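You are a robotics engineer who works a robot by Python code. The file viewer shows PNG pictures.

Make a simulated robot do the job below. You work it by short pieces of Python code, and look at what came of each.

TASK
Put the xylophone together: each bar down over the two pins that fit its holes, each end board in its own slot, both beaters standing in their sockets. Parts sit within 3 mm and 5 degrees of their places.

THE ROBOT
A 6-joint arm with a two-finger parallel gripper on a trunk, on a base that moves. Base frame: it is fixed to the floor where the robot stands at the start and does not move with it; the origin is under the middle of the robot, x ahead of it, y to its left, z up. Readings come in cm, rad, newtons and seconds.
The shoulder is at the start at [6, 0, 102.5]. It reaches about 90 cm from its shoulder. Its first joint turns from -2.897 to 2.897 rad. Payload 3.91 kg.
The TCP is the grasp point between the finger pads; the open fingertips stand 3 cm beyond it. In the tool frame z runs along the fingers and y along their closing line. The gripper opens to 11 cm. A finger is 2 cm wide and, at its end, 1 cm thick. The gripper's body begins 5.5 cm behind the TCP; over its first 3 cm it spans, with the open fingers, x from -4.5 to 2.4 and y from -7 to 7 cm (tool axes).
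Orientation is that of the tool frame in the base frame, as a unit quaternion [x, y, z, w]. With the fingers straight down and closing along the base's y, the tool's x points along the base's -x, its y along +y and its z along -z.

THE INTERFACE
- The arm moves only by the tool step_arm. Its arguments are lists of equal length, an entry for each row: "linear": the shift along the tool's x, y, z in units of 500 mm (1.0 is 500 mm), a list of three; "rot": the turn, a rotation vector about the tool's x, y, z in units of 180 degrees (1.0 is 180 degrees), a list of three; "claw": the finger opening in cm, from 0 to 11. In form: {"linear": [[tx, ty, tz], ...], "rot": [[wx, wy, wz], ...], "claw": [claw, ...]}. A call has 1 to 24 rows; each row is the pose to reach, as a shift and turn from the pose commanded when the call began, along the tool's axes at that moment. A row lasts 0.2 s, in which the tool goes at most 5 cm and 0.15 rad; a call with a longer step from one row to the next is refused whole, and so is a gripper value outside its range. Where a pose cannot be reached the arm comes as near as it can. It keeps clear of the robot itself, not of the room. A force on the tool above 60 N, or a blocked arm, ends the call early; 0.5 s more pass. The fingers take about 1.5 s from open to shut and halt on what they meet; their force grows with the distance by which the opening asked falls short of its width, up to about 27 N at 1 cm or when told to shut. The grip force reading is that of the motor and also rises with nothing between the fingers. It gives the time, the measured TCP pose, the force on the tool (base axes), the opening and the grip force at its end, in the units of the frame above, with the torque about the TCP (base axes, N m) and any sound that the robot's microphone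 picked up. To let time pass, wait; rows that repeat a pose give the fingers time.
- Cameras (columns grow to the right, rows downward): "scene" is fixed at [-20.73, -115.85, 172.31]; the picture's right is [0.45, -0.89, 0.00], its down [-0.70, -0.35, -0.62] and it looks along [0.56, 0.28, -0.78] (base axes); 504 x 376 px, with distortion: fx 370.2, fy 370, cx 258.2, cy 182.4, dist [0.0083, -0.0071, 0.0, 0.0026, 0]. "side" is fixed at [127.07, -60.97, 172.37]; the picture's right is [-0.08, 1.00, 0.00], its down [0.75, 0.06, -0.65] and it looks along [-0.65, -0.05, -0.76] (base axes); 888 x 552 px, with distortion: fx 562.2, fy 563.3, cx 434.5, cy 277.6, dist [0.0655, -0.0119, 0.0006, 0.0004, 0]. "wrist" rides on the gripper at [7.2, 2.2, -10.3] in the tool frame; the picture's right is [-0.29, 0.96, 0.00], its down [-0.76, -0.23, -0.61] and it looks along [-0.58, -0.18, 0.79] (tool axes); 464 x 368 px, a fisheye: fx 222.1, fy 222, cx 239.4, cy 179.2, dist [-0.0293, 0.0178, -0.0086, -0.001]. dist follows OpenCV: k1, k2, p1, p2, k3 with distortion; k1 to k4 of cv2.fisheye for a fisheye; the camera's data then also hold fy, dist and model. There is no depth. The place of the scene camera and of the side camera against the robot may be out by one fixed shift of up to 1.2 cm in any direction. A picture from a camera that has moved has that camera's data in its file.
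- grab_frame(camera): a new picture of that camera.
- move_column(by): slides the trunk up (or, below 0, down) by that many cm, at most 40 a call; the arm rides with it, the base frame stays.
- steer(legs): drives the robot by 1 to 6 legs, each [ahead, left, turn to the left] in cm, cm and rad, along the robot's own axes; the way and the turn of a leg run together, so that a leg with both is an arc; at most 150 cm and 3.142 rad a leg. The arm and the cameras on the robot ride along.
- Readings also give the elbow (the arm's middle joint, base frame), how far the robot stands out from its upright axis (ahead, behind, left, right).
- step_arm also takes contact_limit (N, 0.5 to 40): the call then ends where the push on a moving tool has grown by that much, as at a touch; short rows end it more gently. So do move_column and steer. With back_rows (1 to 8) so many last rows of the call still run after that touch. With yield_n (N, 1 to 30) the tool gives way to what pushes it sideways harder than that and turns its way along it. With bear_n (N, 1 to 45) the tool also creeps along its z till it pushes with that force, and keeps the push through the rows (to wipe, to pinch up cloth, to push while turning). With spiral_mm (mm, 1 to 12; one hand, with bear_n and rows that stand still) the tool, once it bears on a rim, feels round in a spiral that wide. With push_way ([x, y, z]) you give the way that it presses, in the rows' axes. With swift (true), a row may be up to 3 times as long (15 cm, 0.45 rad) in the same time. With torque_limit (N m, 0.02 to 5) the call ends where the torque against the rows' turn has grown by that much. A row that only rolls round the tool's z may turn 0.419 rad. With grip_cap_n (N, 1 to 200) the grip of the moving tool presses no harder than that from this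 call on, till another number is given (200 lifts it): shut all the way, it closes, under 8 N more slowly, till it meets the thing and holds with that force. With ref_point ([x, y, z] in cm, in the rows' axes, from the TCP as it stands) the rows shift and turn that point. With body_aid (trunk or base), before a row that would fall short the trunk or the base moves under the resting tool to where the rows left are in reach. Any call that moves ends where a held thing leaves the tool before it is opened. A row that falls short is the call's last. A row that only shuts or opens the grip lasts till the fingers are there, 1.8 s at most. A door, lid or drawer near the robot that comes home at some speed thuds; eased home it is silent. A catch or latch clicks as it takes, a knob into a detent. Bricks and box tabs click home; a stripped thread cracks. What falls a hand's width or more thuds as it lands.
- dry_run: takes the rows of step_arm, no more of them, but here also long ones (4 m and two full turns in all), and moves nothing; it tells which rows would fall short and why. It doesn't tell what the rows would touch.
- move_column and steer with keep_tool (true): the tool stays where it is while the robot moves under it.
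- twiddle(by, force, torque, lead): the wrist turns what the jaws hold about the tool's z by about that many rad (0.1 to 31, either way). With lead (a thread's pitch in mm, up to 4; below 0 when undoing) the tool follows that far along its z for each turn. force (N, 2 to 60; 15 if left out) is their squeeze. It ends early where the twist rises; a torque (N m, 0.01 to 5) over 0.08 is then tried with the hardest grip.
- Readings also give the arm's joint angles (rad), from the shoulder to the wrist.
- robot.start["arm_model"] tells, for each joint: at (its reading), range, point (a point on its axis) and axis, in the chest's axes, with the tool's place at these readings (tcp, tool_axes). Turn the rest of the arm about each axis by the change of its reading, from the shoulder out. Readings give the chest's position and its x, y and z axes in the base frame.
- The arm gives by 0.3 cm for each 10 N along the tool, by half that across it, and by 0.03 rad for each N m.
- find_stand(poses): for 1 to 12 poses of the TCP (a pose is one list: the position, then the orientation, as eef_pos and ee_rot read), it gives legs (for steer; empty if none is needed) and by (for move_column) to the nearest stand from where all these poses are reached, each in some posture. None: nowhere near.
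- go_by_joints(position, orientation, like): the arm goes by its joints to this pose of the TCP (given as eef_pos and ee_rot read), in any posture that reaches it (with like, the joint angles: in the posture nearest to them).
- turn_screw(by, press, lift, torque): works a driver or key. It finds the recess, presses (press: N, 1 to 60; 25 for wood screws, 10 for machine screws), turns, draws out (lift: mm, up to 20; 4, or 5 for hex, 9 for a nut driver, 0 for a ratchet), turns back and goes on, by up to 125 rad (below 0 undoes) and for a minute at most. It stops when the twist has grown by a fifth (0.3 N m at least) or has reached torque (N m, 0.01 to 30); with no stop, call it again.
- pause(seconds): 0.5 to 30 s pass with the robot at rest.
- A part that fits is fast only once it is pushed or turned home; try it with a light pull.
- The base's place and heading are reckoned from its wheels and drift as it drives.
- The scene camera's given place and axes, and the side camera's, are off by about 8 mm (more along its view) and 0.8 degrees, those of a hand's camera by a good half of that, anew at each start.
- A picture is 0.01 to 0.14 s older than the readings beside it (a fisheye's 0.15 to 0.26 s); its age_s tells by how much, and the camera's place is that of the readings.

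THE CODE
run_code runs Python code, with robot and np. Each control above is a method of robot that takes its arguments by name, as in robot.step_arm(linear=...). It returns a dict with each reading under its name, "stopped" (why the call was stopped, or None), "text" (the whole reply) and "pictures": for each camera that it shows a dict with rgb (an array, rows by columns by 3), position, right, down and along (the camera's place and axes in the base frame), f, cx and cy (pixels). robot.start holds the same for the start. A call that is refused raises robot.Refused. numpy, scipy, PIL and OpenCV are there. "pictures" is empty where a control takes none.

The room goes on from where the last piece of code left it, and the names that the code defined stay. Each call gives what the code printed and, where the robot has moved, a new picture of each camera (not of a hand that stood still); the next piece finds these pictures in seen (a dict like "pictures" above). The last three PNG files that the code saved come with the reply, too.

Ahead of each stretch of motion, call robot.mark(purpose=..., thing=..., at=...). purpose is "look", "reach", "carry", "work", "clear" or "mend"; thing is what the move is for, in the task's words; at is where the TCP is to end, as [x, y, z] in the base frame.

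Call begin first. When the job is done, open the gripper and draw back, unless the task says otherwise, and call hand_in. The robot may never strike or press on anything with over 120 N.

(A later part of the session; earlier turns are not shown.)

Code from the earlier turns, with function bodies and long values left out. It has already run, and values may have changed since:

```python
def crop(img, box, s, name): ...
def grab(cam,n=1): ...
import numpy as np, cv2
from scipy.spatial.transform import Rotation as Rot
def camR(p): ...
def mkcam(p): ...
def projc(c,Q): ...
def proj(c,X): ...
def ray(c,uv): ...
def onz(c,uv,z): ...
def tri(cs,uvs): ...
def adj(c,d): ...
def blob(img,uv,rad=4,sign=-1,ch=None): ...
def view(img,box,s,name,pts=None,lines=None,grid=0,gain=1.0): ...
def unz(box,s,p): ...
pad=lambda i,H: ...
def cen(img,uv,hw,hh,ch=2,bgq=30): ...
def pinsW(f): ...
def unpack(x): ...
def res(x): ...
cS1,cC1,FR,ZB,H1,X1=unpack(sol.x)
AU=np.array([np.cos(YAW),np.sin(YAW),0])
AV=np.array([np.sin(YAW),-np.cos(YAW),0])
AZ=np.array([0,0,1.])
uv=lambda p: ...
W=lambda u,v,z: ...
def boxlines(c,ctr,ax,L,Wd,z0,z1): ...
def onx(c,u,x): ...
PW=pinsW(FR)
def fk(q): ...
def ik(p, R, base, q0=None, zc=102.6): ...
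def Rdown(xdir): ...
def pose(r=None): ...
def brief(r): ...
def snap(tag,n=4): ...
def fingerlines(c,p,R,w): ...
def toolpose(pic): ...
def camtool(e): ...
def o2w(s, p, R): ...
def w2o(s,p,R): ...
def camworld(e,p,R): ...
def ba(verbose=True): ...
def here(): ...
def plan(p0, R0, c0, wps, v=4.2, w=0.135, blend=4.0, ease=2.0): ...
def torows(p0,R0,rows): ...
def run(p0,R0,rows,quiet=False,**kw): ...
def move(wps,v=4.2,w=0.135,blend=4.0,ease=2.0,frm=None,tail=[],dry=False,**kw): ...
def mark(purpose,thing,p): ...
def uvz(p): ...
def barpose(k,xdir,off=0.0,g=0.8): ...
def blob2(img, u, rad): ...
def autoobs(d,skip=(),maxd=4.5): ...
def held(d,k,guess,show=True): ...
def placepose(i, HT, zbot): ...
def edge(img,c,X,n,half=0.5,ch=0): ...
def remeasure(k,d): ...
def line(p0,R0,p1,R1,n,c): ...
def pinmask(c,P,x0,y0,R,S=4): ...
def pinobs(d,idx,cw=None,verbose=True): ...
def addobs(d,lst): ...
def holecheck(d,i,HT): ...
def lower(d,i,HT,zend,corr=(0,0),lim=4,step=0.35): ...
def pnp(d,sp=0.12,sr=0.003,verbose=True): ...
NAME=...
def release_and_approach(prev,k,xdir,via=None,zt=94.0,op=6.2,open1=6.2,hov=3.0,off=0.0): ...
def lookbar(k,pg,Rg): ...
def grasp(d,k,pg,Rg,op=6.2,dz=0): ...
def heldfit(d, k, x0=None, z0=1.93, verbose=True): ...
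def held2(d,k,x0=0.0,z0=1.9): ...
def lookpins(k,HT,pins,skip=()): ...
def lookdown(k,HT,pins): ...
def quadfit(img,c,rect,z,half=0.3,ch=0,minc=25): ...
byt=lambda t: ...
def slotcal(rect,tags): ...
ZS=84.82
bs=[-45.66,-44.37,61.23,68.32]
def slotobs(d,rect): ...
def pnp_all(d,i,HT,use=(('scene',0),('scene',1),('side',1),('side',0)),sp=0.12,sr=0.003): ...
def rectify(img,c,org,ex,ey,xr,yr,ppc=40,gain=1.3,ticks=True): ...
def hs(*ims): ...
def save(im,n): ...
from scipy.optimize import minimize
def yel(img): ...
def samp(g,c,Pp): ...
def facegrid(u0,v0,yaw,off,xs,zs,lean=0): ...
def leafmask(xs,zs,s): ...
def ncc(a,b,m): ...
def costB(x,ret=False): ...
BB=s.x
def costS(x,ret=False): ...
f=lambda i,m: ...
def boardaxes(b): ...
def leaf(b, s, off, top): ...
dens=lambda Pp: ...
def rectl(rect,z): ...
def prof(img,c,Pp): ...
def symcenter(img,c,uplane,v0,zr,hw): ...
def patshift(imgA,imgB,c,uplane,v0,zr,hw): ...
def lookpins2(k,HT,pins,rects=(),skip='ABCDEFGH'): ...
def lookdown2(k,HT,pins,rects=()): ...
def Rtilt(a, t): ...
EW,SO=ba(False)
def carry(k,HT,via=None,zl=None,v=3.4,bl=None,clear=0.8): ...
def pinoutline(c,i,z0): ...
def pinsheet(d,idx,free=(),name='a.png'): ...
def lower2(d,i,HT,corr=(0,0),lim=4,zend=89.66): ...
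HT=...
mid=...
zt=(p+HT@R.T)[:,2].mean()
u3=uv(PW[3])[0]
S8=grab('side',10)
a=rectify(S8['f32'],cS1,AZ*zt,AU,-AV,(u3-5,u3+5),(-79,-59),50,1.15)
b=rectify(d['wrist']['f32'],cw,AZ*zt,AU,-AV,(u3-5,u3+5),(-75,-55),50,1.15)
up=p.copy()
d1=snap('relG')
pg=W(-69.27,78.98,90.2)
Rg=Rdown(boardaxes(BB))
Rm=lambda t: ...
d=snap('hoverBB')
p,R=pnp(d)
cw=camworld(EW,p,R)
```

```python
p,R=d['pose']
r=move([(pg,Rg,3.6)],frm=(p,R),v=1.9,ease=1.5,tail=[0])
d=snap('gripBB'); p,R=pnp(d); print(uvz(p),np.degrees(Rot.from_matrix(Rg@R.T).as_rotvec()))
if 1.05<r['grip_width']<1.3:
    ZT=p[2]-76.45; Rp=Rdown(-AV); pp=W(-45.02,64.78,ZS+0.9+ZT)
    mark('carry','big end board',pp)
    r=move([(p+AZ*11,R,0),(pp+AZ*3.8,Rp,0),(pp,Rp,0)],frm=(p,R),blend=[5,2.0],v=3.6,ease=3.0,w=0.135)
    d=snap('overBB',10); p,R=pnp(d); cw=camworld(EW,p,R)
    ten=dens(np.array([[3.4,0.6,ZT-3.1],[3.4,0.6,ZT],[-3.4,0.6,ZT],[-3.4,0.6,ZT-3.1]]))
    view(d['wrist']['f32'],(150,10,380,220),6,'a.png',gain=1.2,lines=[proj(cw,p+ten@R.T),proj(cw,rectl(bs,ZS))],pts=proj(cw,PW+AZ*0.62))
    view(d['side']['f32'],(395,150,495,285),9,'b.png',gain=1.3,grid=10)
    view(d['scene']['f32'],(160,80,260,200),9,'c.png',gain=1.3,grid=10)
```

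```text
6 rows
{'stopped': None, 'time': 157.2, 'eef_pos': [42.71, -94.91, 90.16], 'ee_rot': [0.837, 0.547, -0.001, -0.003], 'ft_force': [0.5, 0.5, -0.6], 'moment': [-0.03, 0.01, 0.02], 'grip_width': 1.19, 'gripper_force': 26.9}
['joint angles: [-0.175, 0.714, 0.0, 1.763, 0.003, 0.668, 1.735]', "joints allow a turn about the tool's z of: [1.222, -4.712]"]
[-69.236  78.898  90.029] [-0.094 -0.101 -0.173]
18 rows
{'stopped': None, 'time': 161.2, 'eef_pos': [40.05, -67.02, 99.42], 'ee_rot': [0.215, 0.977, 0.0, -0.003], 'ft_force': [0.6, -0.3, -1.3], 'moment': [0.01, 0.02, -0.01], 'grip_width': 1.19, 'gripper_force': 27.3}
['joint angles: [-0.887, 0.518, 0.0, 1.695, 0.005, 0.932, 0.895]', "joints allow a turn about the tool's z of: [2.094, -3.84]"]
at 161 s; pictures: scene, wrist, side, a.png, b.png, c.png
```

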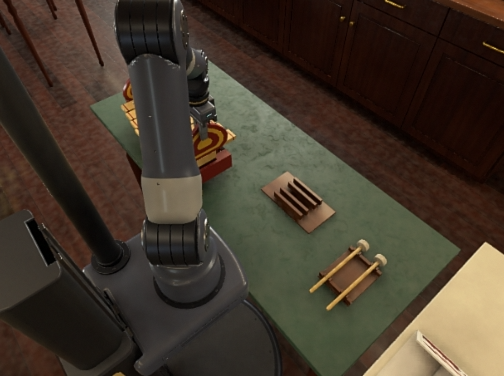

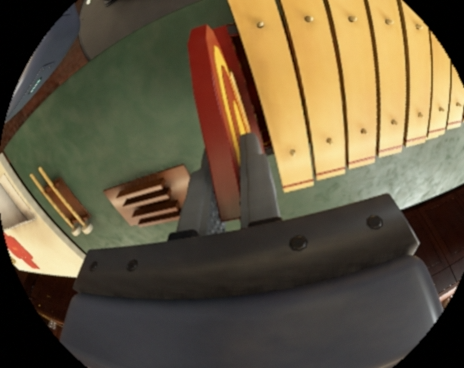

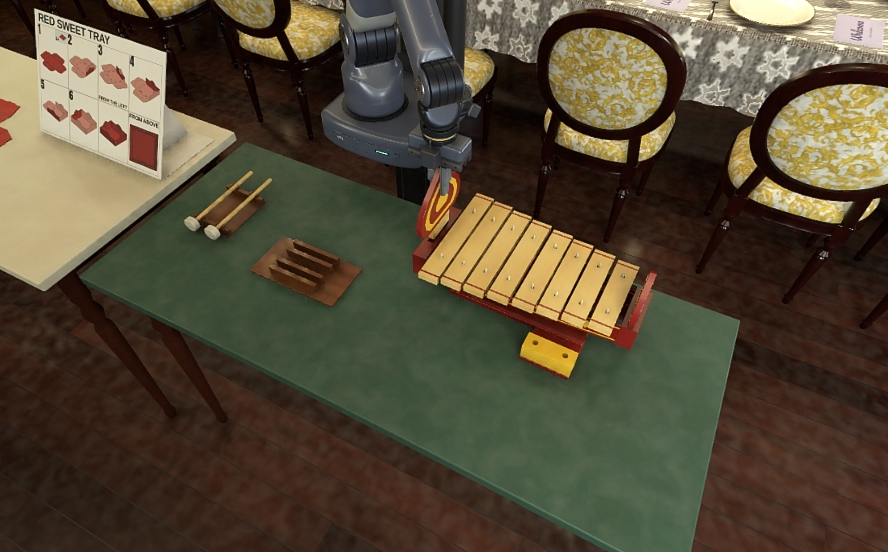

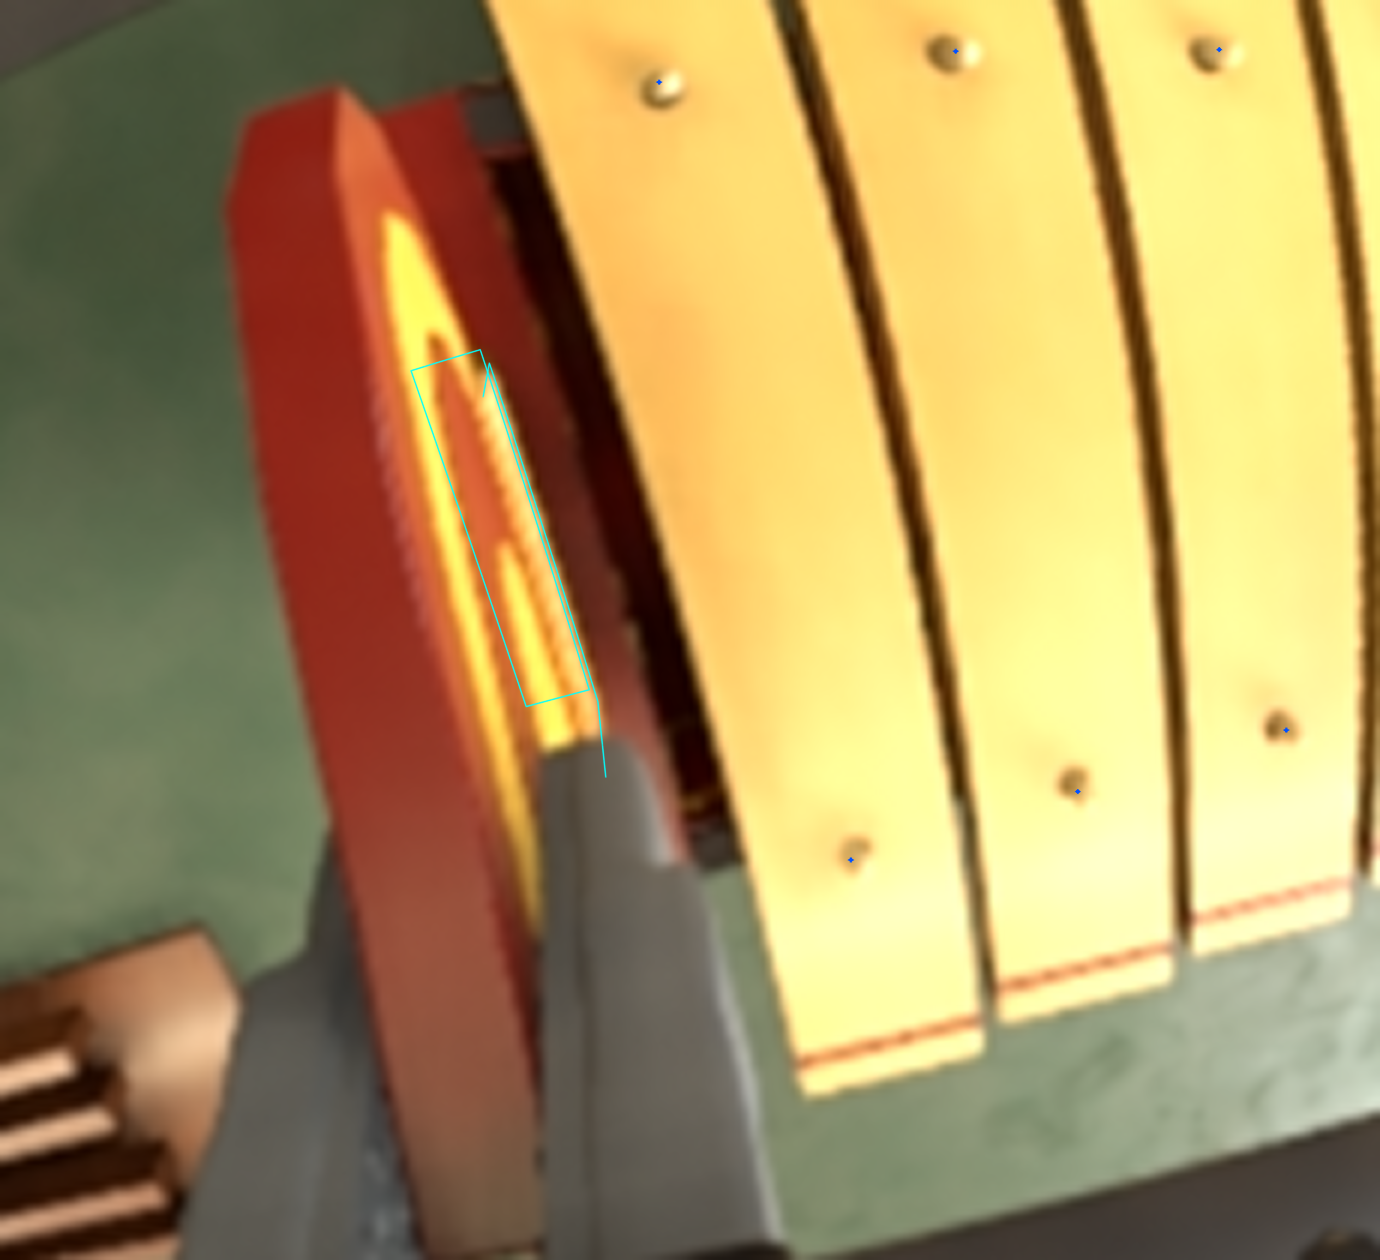

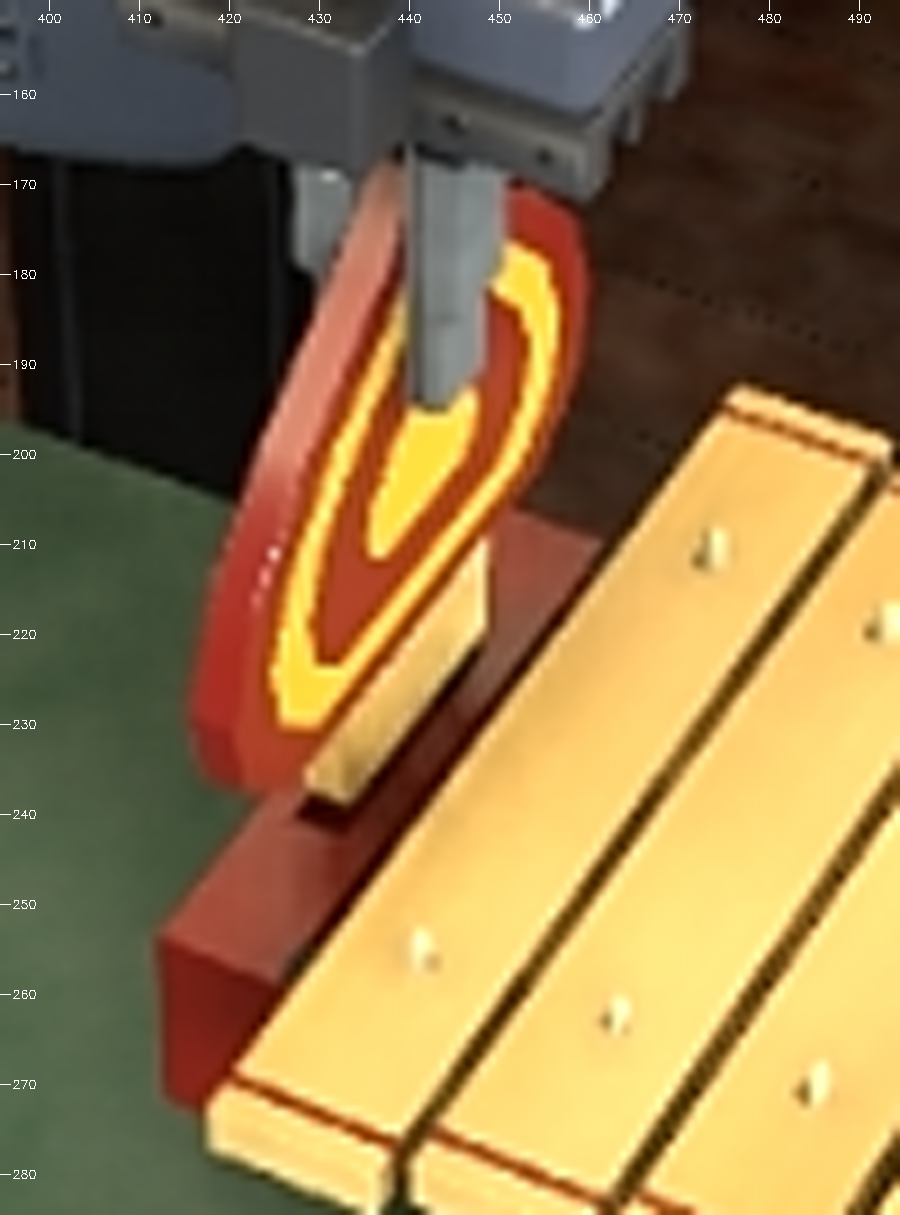

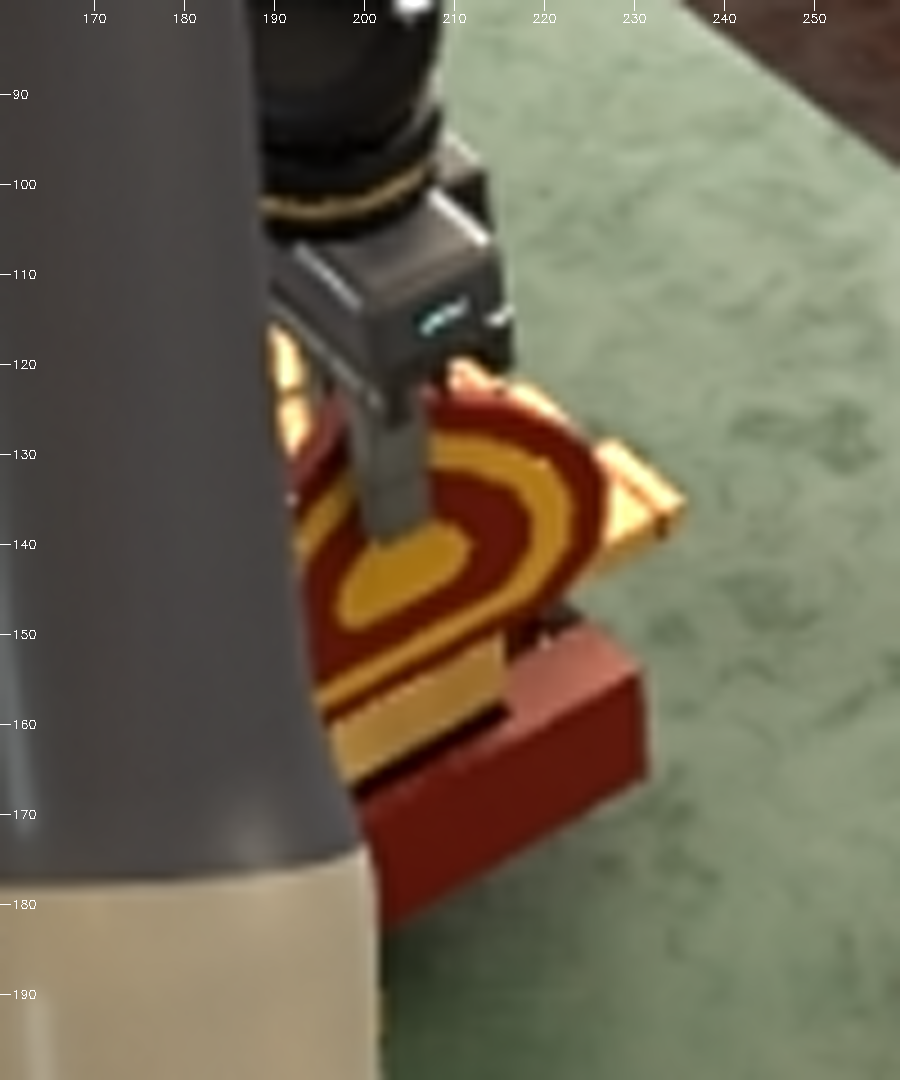

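```python
mid={0:(664,88),1:(958,52),2:(1218,54),8:(852,857),9:(1076,787),10:(1284,729)}
d['obs']=(np.array([PW[i]+AZ*0.62 for i in mid]),np.array([unz((150,10),6,u) for u in mid.values()]))
p,R=pnp(d,sp=0.2,sr=0.002); print('wrist: tenon end',uvz(p+R@[0,0,ZT]),'tilt',uvz(R[:,2]),'x',uvz(R[:,0]))
# template from the rack
ref=np.mean([byt(t)['side']['f32'] for t in ('stand2','overH','downH','relH')],0)
xs=np.arange(-7.6,7.61,0.1); zs=np.arange(79.7,93,0.1); X_,Z_=np.meshgrid(xs,zs)
G_=lambda im:im[...,1].astype(np.float32)
def symfit(x): 
    T=samp(G_(ref),cS1,facegrid(x[0],BB[1],x[1],0.6,xs,zs)); return -ncc(T,T[:,::-1],leafmask(xs,zs,1.0))
s=minimize(symfit,[BB[0],BB[2]],method='Nelder-Mead',options=dict(initial_simplex=[[BB[0],BB[2]],[BB[0]+.1,BB[2]],[BB[0],BB[2]+.01]],xatol=1e-3)); print('sym',s.x,s.fun)
T=samp(G_(ref),cS1,facegrid(s.x[0],BB[1],s.x[1],0.6,xs,zs)); T=(T+T[:,::-1])/2; m=leafmask(xs,zs,1.0)
def bgrid(x,off):
    Rb=Rot.from_rotvec(AU*x[3]).as_matrix()@Rot.from_rotvec(AZ*x[4]).as_matrix()
    return W(x[0],x[1],x[2])+(X_[...,None]*AV+(Z_[...,None]-79.55)*AZ+off*AU)@Rb.T
mS_=m&~((Z_>85.5)&(X_>-4.5)&(X_<2)); mC_=m&(X_>-3.0)&~((Z_>85.0)&(X_<2.3))
def costP(x): return -(ncc(T,samp(G_(d['side']['f32']),cS1,bgrid(x,0.6)),mS_)+ncc(T,samp(G_(d['scene']['f32']),cC1,bgrid(x,-0.6)),mC_))
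x0=np.array([-45,64.8,88.8,0,0]); s=minimize(costP,x0,method='Nelder-Mead',options=dict(initial_simplex=x0+np.vstack([np.zeros(5),np.diag([.15,.15,.15,.01,.01])]),xatol=1e-3,fatol=1e-6,maxiter=2000))
print('pattern: shoulder centre',s.x,s.fun); xb=s.x
f=lambda i,m:cv2.resize(np.clip(np.dstack([i,i,i*0+90*m])[::-1]*1.3,0,255).astype(np.uint8),None,fx=3.5,fy=3.5)
save(hs(f(T,m),f(samp(G_(d['side']['f32']),cS1,bgrid(xb,0.6)),mS_),f(samp(G_(d['scene']['f32']),cC1,bgrid(xb,-0.6)),mC_)),'a.png')
def tenlines(c,ctr,hw):
    L=[]
    for z in (0,-3.1): L.append(proj(c,ctr+np.array([W(a,b,z) for a,b in [(.6,hw),(.6,-hw),(-.6,-hw),(-.6,hw),(.6,hw)]])))
    return L
ctr=W(*xb[:3])
a=view(d['side']['f32'],(420,202,456,248),20,None,gain=1.3,lines=tenlines(cS1,ctr,3.45)+[proj(cS1,rectl(bs,ZS))])
b=view(d['scene']['f32'],(190,143,222,175),28,None,gain=1.3,lines=tenlines(cC1,ctr,3.45)+[proj(cC1,rectl(bs,ZS))])
save(hs(a,b),'b.png')
```

```text
pnp 6 pts rms 0.24 shift [-0.071 -0.08   0.204] [-0.006 -0.015  0.04 ] at [-44.878  64.766  99.649]
wrist: tenon end [-44.874  64.689  86.07 ] tilt [ 0.    -0.006 -1.   ] x [-0.002 -1.     0.006]
sym [-69.293  -0.023] -0.9786689281463623
pattern: shoulder centre [-44.834  64.893  88.897  -0.002  -0.002] -1.950922966003418
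at 161 s; pictures: a.png, b.png
```

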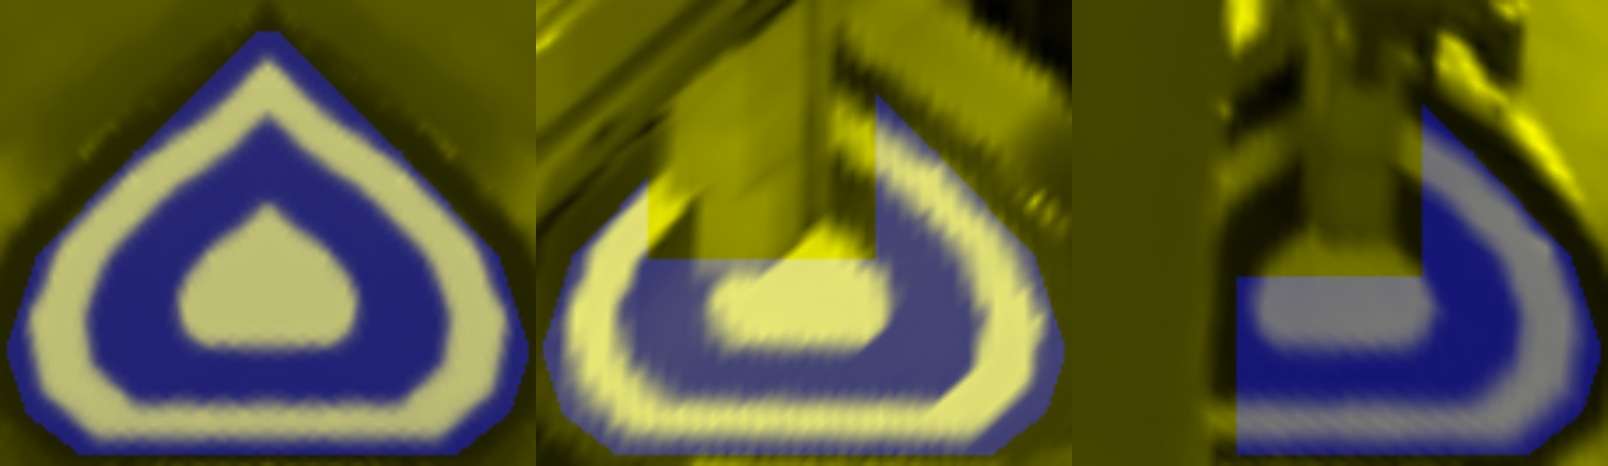

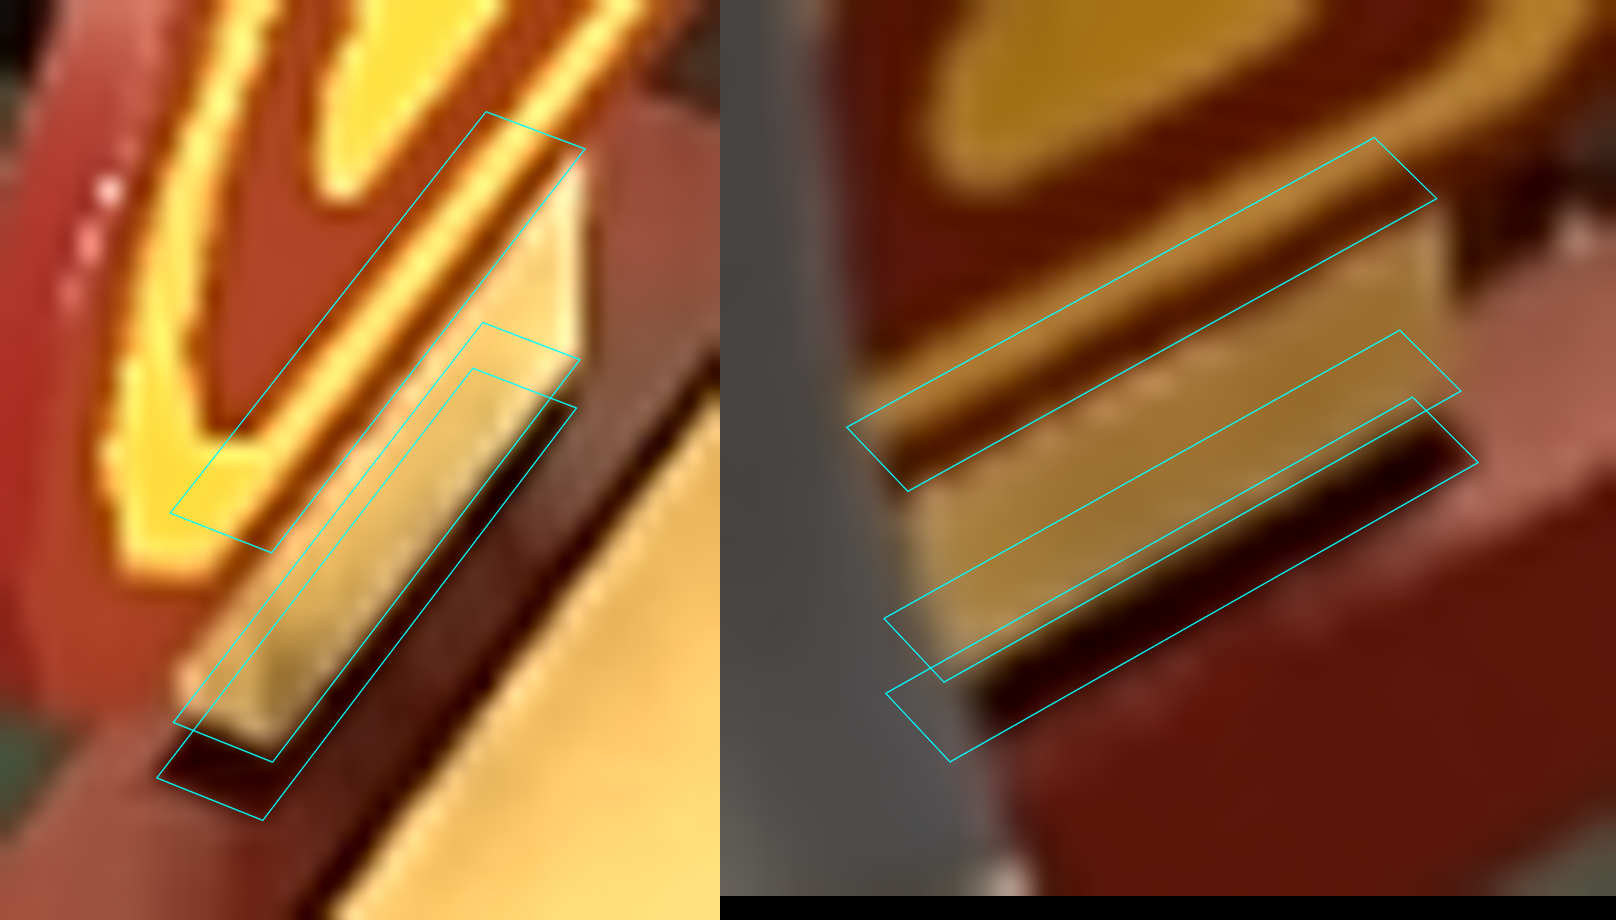

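```python
p,R=d['pose']; sh=W(-0.165,-0.055,0)
p1=p+sh-AZ*0.6; p2=p+sh-AZ*1.6; p3=p+sh-AZ*4.55
rows=line(p,R,p1,R,3,0)+line(p1,R,p2,R,5,0)+line(p2,R,p3,R,9,0)
r=run(p,R,rows,contact_limit=6)
d=snap('downBB',8); p,R=pnp(d); print(uvz(p))
def fitboard(z0):
    x0=np.array([-45,64.8,z0,0,0]); s=minimize(costP,x0,method='Nelder-Mead',options=dict(initial_simplex=x0+np.vstack([np.zeros(5),np.diag([.15,.15,.15,.01,.01])]),xatol=1e-3,fatol=1e-6,maxiter=2000)); print('shoulder centre',s.x,s.fun); return s.x
xb=fitboard(88.9-(99.45-p[2]))
view(d['side']['f32'],(395,165,495,285),9,'b.png',gain=1.3,grid=10)
view(d['scene']['f32'],(180,105,250,190),11,'c.png',gain=1.3,grid=10)
```

```text
17 rows
{'stopped': "stopped in row 17: the force on the tool changed by as much as was asked; the commanded pose now lies on the row's line, as far along as the tool got", 'time': 165.1, 'eef_pos': [39.99, -67.12, 95.6], 'ee_rot': [0.215, 0.977, 0.0, -0.003], 'ft_force': [0.5, -0.1, -1.3], 'moment': [-0.02, -0.04, 0.02], 'grip_width': 1.19, 'gripper_force': 27.3}
['joint angles: [-0.885, 0.593, 0.0, 1.731, 0.007, 0.82, 0.892]', "joints allow a turn about the tool's z of: [2.094, -3.84]", "stopped in row 17: the force on the tool changed by as much as was asked; the commanded pose now lies on the row's line, as far along as the tool got"]
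[-45.073  64.668  95.5  ]
shoulder centre [-45.04   64.751  84.999   0.007  -0.002] -1.934126853942871
at 165 s; pictures: scene, wrist, side, b.png, c.png
```

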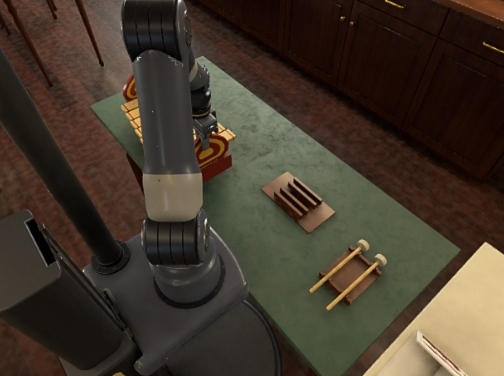

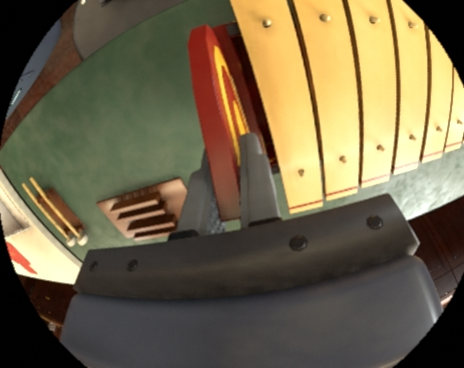

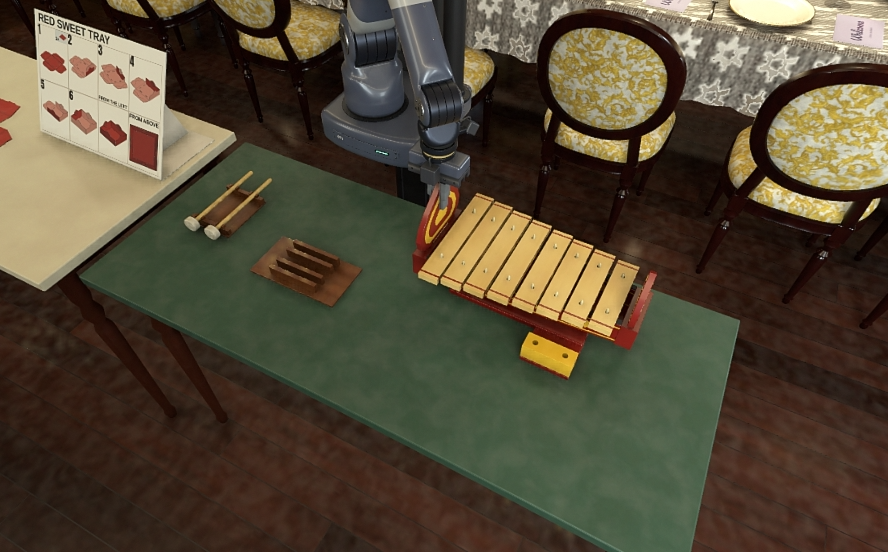

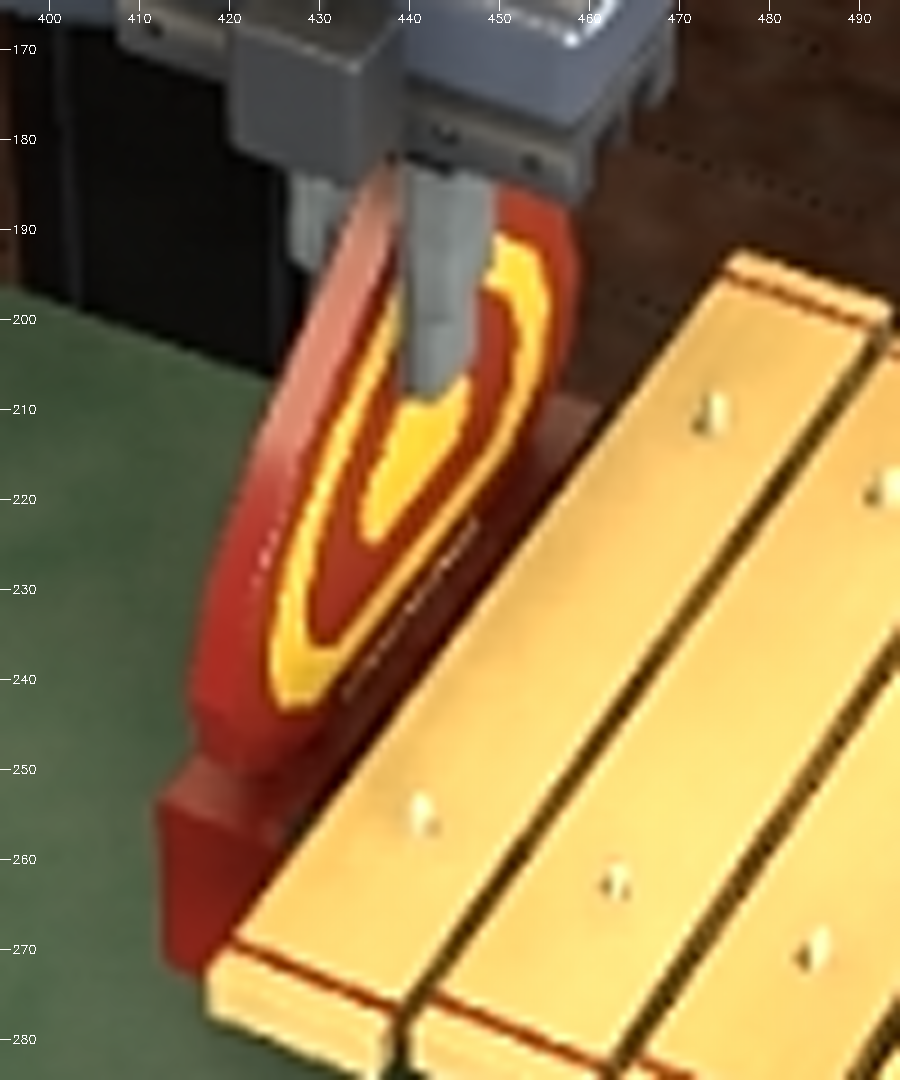

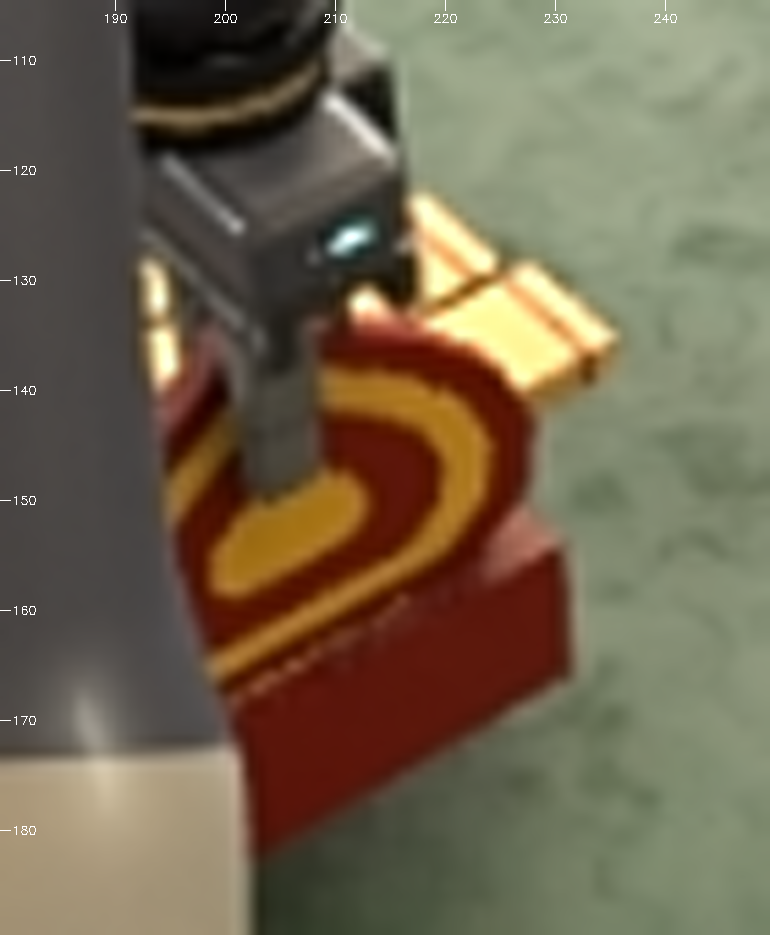

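```python
p,R=d['pose']; up=p.copy(); up[2]=104
mark('clear','big end board',up)
run(p,R,[(p,R,3.2)])
d=snap('relBB',10); p,R=pnp(d); xb=fitboard(85.0)
view(d['side']['f32'],(405,195,475,275),12,'b.png',gain=1.5,grid=10)
ims=[]
for nm,L in (('scene',d),('side',d),('wrist',byt('hoverH')),('wrist',byt('hoverG')),('wrist',byt('stand2'))):
    c={'scene':cC1,'side':cS1}.get(nm) or camworld(EW,*L['pose'])
    ims.append(rectify(L[nm]['f32'],c,AZ*78.33,AU,AV,(-103,-90),(62,88),30,1.4))
save(hs(*ims),'a.png')
view(byt('hoverH')['wrist']['f32'],(0,125,110,240),9,'c.png',gain=1.6)
```

```text
1 rows
{'stopped': None, 'time': 165.7, 'eef_pos': [40.01, -67.15, 95.57], 'ee_rot': [0.215, 0.977, 0.0, -0.003], 'ft_force': [0.0, 0.0, 0.2], 'moment': [0.0, 0.0, 0.04], 'grip_width': 3.19, 'gripper_force': 0.1}
['mean force: [0.12, 0.01, -0.69]', 'joint angles: [-0.885, 0.595, 0.0, 1.731, 0.005, 0.82, 0.892]', "joints allow a turn about the tool's z of: [2.094, -3.84]"]
shoulder centre [-45.085  64.877  84.951  -0.007  -0.002] -1.8411331176757812
at 166 s; pictures: scene, wrist, side, b.png, a.png, c.png
```

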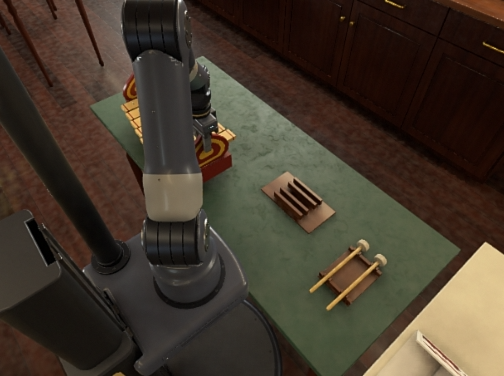

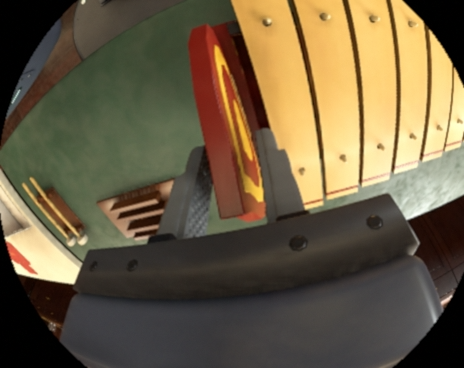

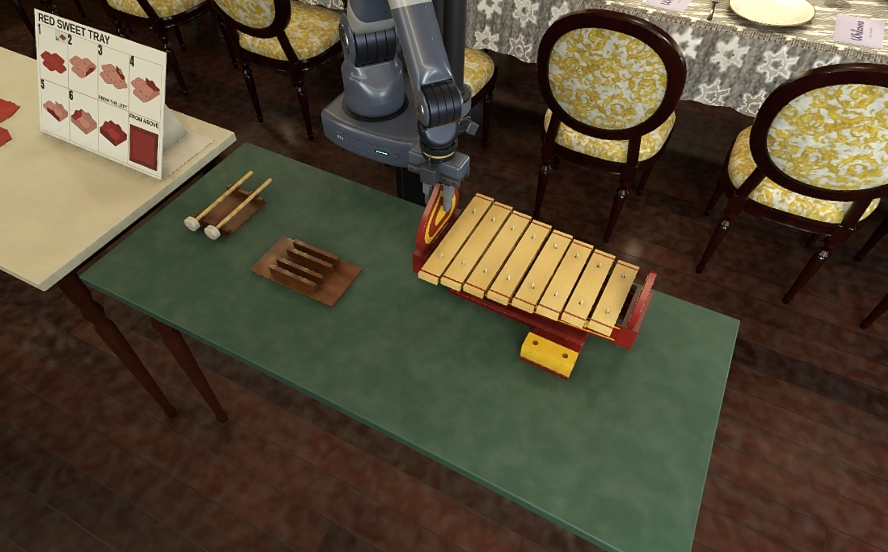

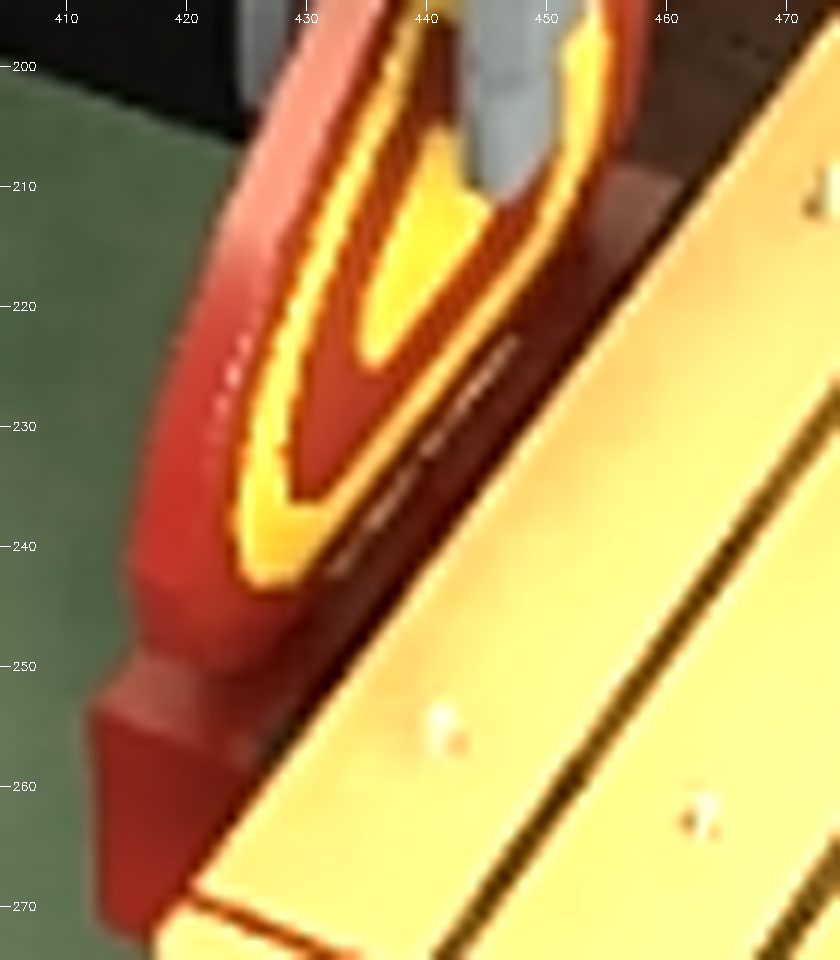

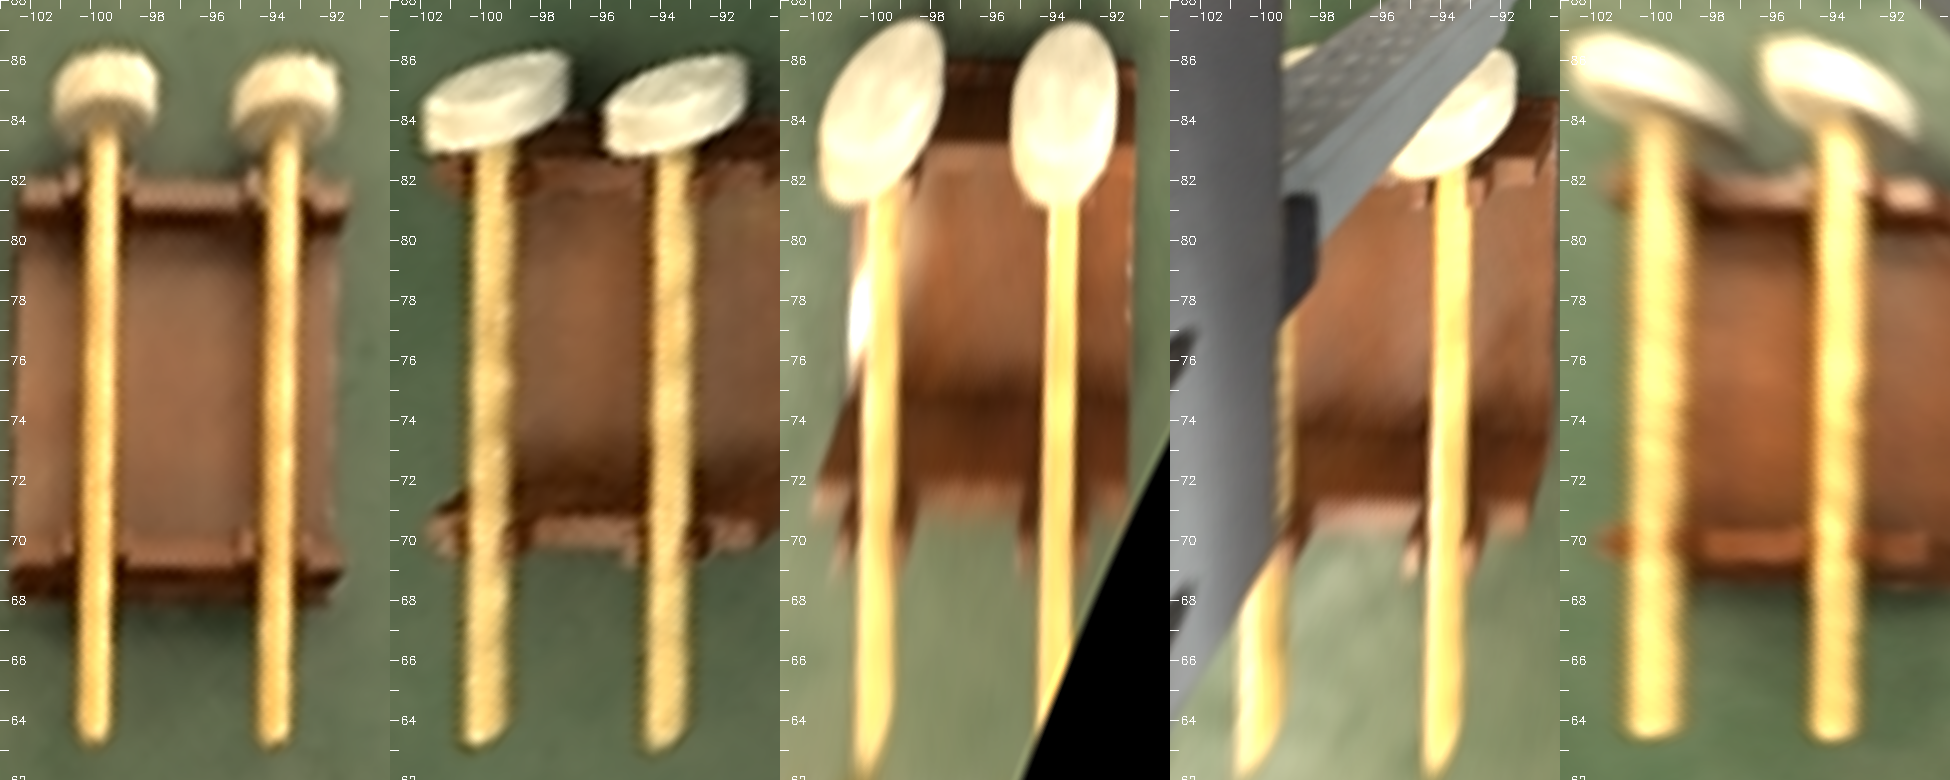

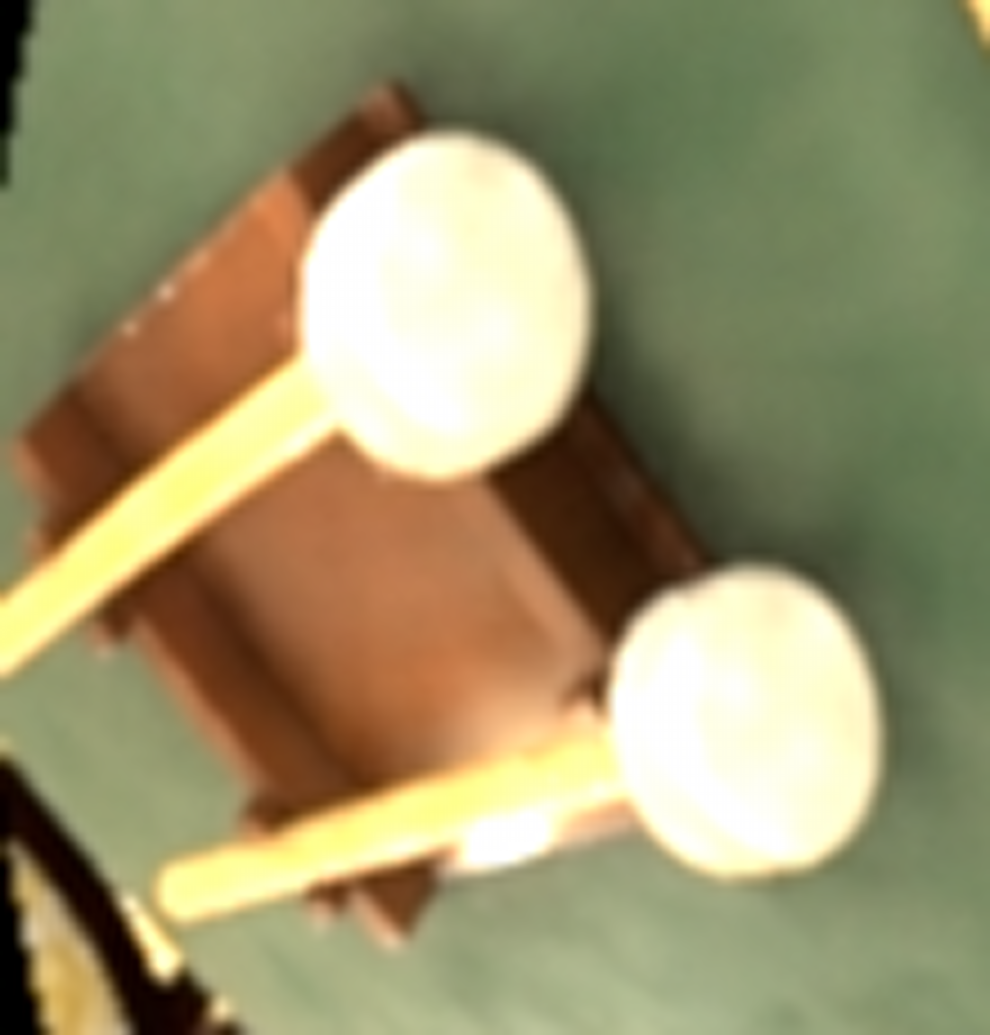

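```python
BE={1:(W(-93.9,63.4,78.33),W(-93.45,84.6,78.33)),0:(W(-99.87,63.4,78.33),W(-99.48,84.6,78.33))}
PHI=np.radians(45); ZG=1.6
def beaterpose(j,vg=78.8):
    a,b=BE[j]; ax=(b-a)/np.linalg.norm(b-a); g=a+ax*(vg-uv(a)[1])/(ax@AV); R=Rtilt(np.r_[ax[:2],0],-PHI)
    return g-R[:,2]*ZG,R
pg,Rg=beaterpose(1); print(uvz(pg),uvz(Rg[:,2]),uvz(Rg[:,0]))
p,R=d['pose']; up=p.copy(); up[2]=104
Rm=lambda t:R@Rot.from_rotvec(Rot.from_matrix(R.T@Rg).as_rotvec()*t).as_matrix()
wps=[(up,R,3.2),(W(-75,74,99),Rm(0.6),3.0),(pg+AZ*11,Rg,3.0),(pg+AZ*4,Rg,3.0)]
move(wps,frm=(p,R),blend=[2,10,4],v=4.6,w=0.142,dry=True)
mark('reach','first beater',pg)
move(wps,frm=(p,R),blend=[2,10,4],v=4.6,w=0.142)
d=snap('hoverK1',6); p,R=pnp(d); cw=camworld(EW,p,R); print(uvz(p-pg),np.degrees(Rot.from_matrix(Rg@R.T).as_rotvec()))
def beaterlines(c,a,b,r=0.5):
    L=[]; X=np.linspace(a,b,20); ax=(b-a)/np.linalg.norm(b-a); n=np.cross(ax,X-c['t']); n/=np.linalg.norm(n,axis=1)[:,None]
    for s in (1,-1): L.append(proj(c,X+s*r*n))
    return L
view(d['wrist']['f32'],(0,0,464,250),4,'a.png',gain=1.2,lines=beaterlines(cw,*BE[0])+beaterlines(cw,*BE[1]))
view(d['side']['f32'],(150,150,290,260),8,'b.png',gain=1.3,lines=fingerlines(cS1,p,R,3.0))
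view(d['scene']['f32'],(295,200,425,320),8,'c.png',gain=1.3,lines=fingerlines(cC1,p,R,3.0))
```

```text
[-93.549  79.931  79.461] [-0.015 -0.707 -0.707] [-0.015 -0.707  0.707]
17 every row is in reach
17 rows
{'stopped': None, 'time': 170.1, 'eef_pos': [33.32, -117.46, 83.44], 'ee_rot': [0.192, 0.905, 0.08, -0.372], 'ft_force': [0.0, 1.3, -0.4], 'moment': [0.03, -0.04, 0.0], 'grip_width': 3.07, 'gripper_force': 0.1}
['joint angles: [0.311, 1.279, 0.0, 1.023, -0.218, 1.592, -0.232]', "joints allow a turn about the tool's z of: [3.142, -2.618]"]
[-0.249 -0.123  3.87 ] [0.188 0.434 0.312]
at 170 s; pictures: scene, wrist, side, a.png, b.png, c.png
```

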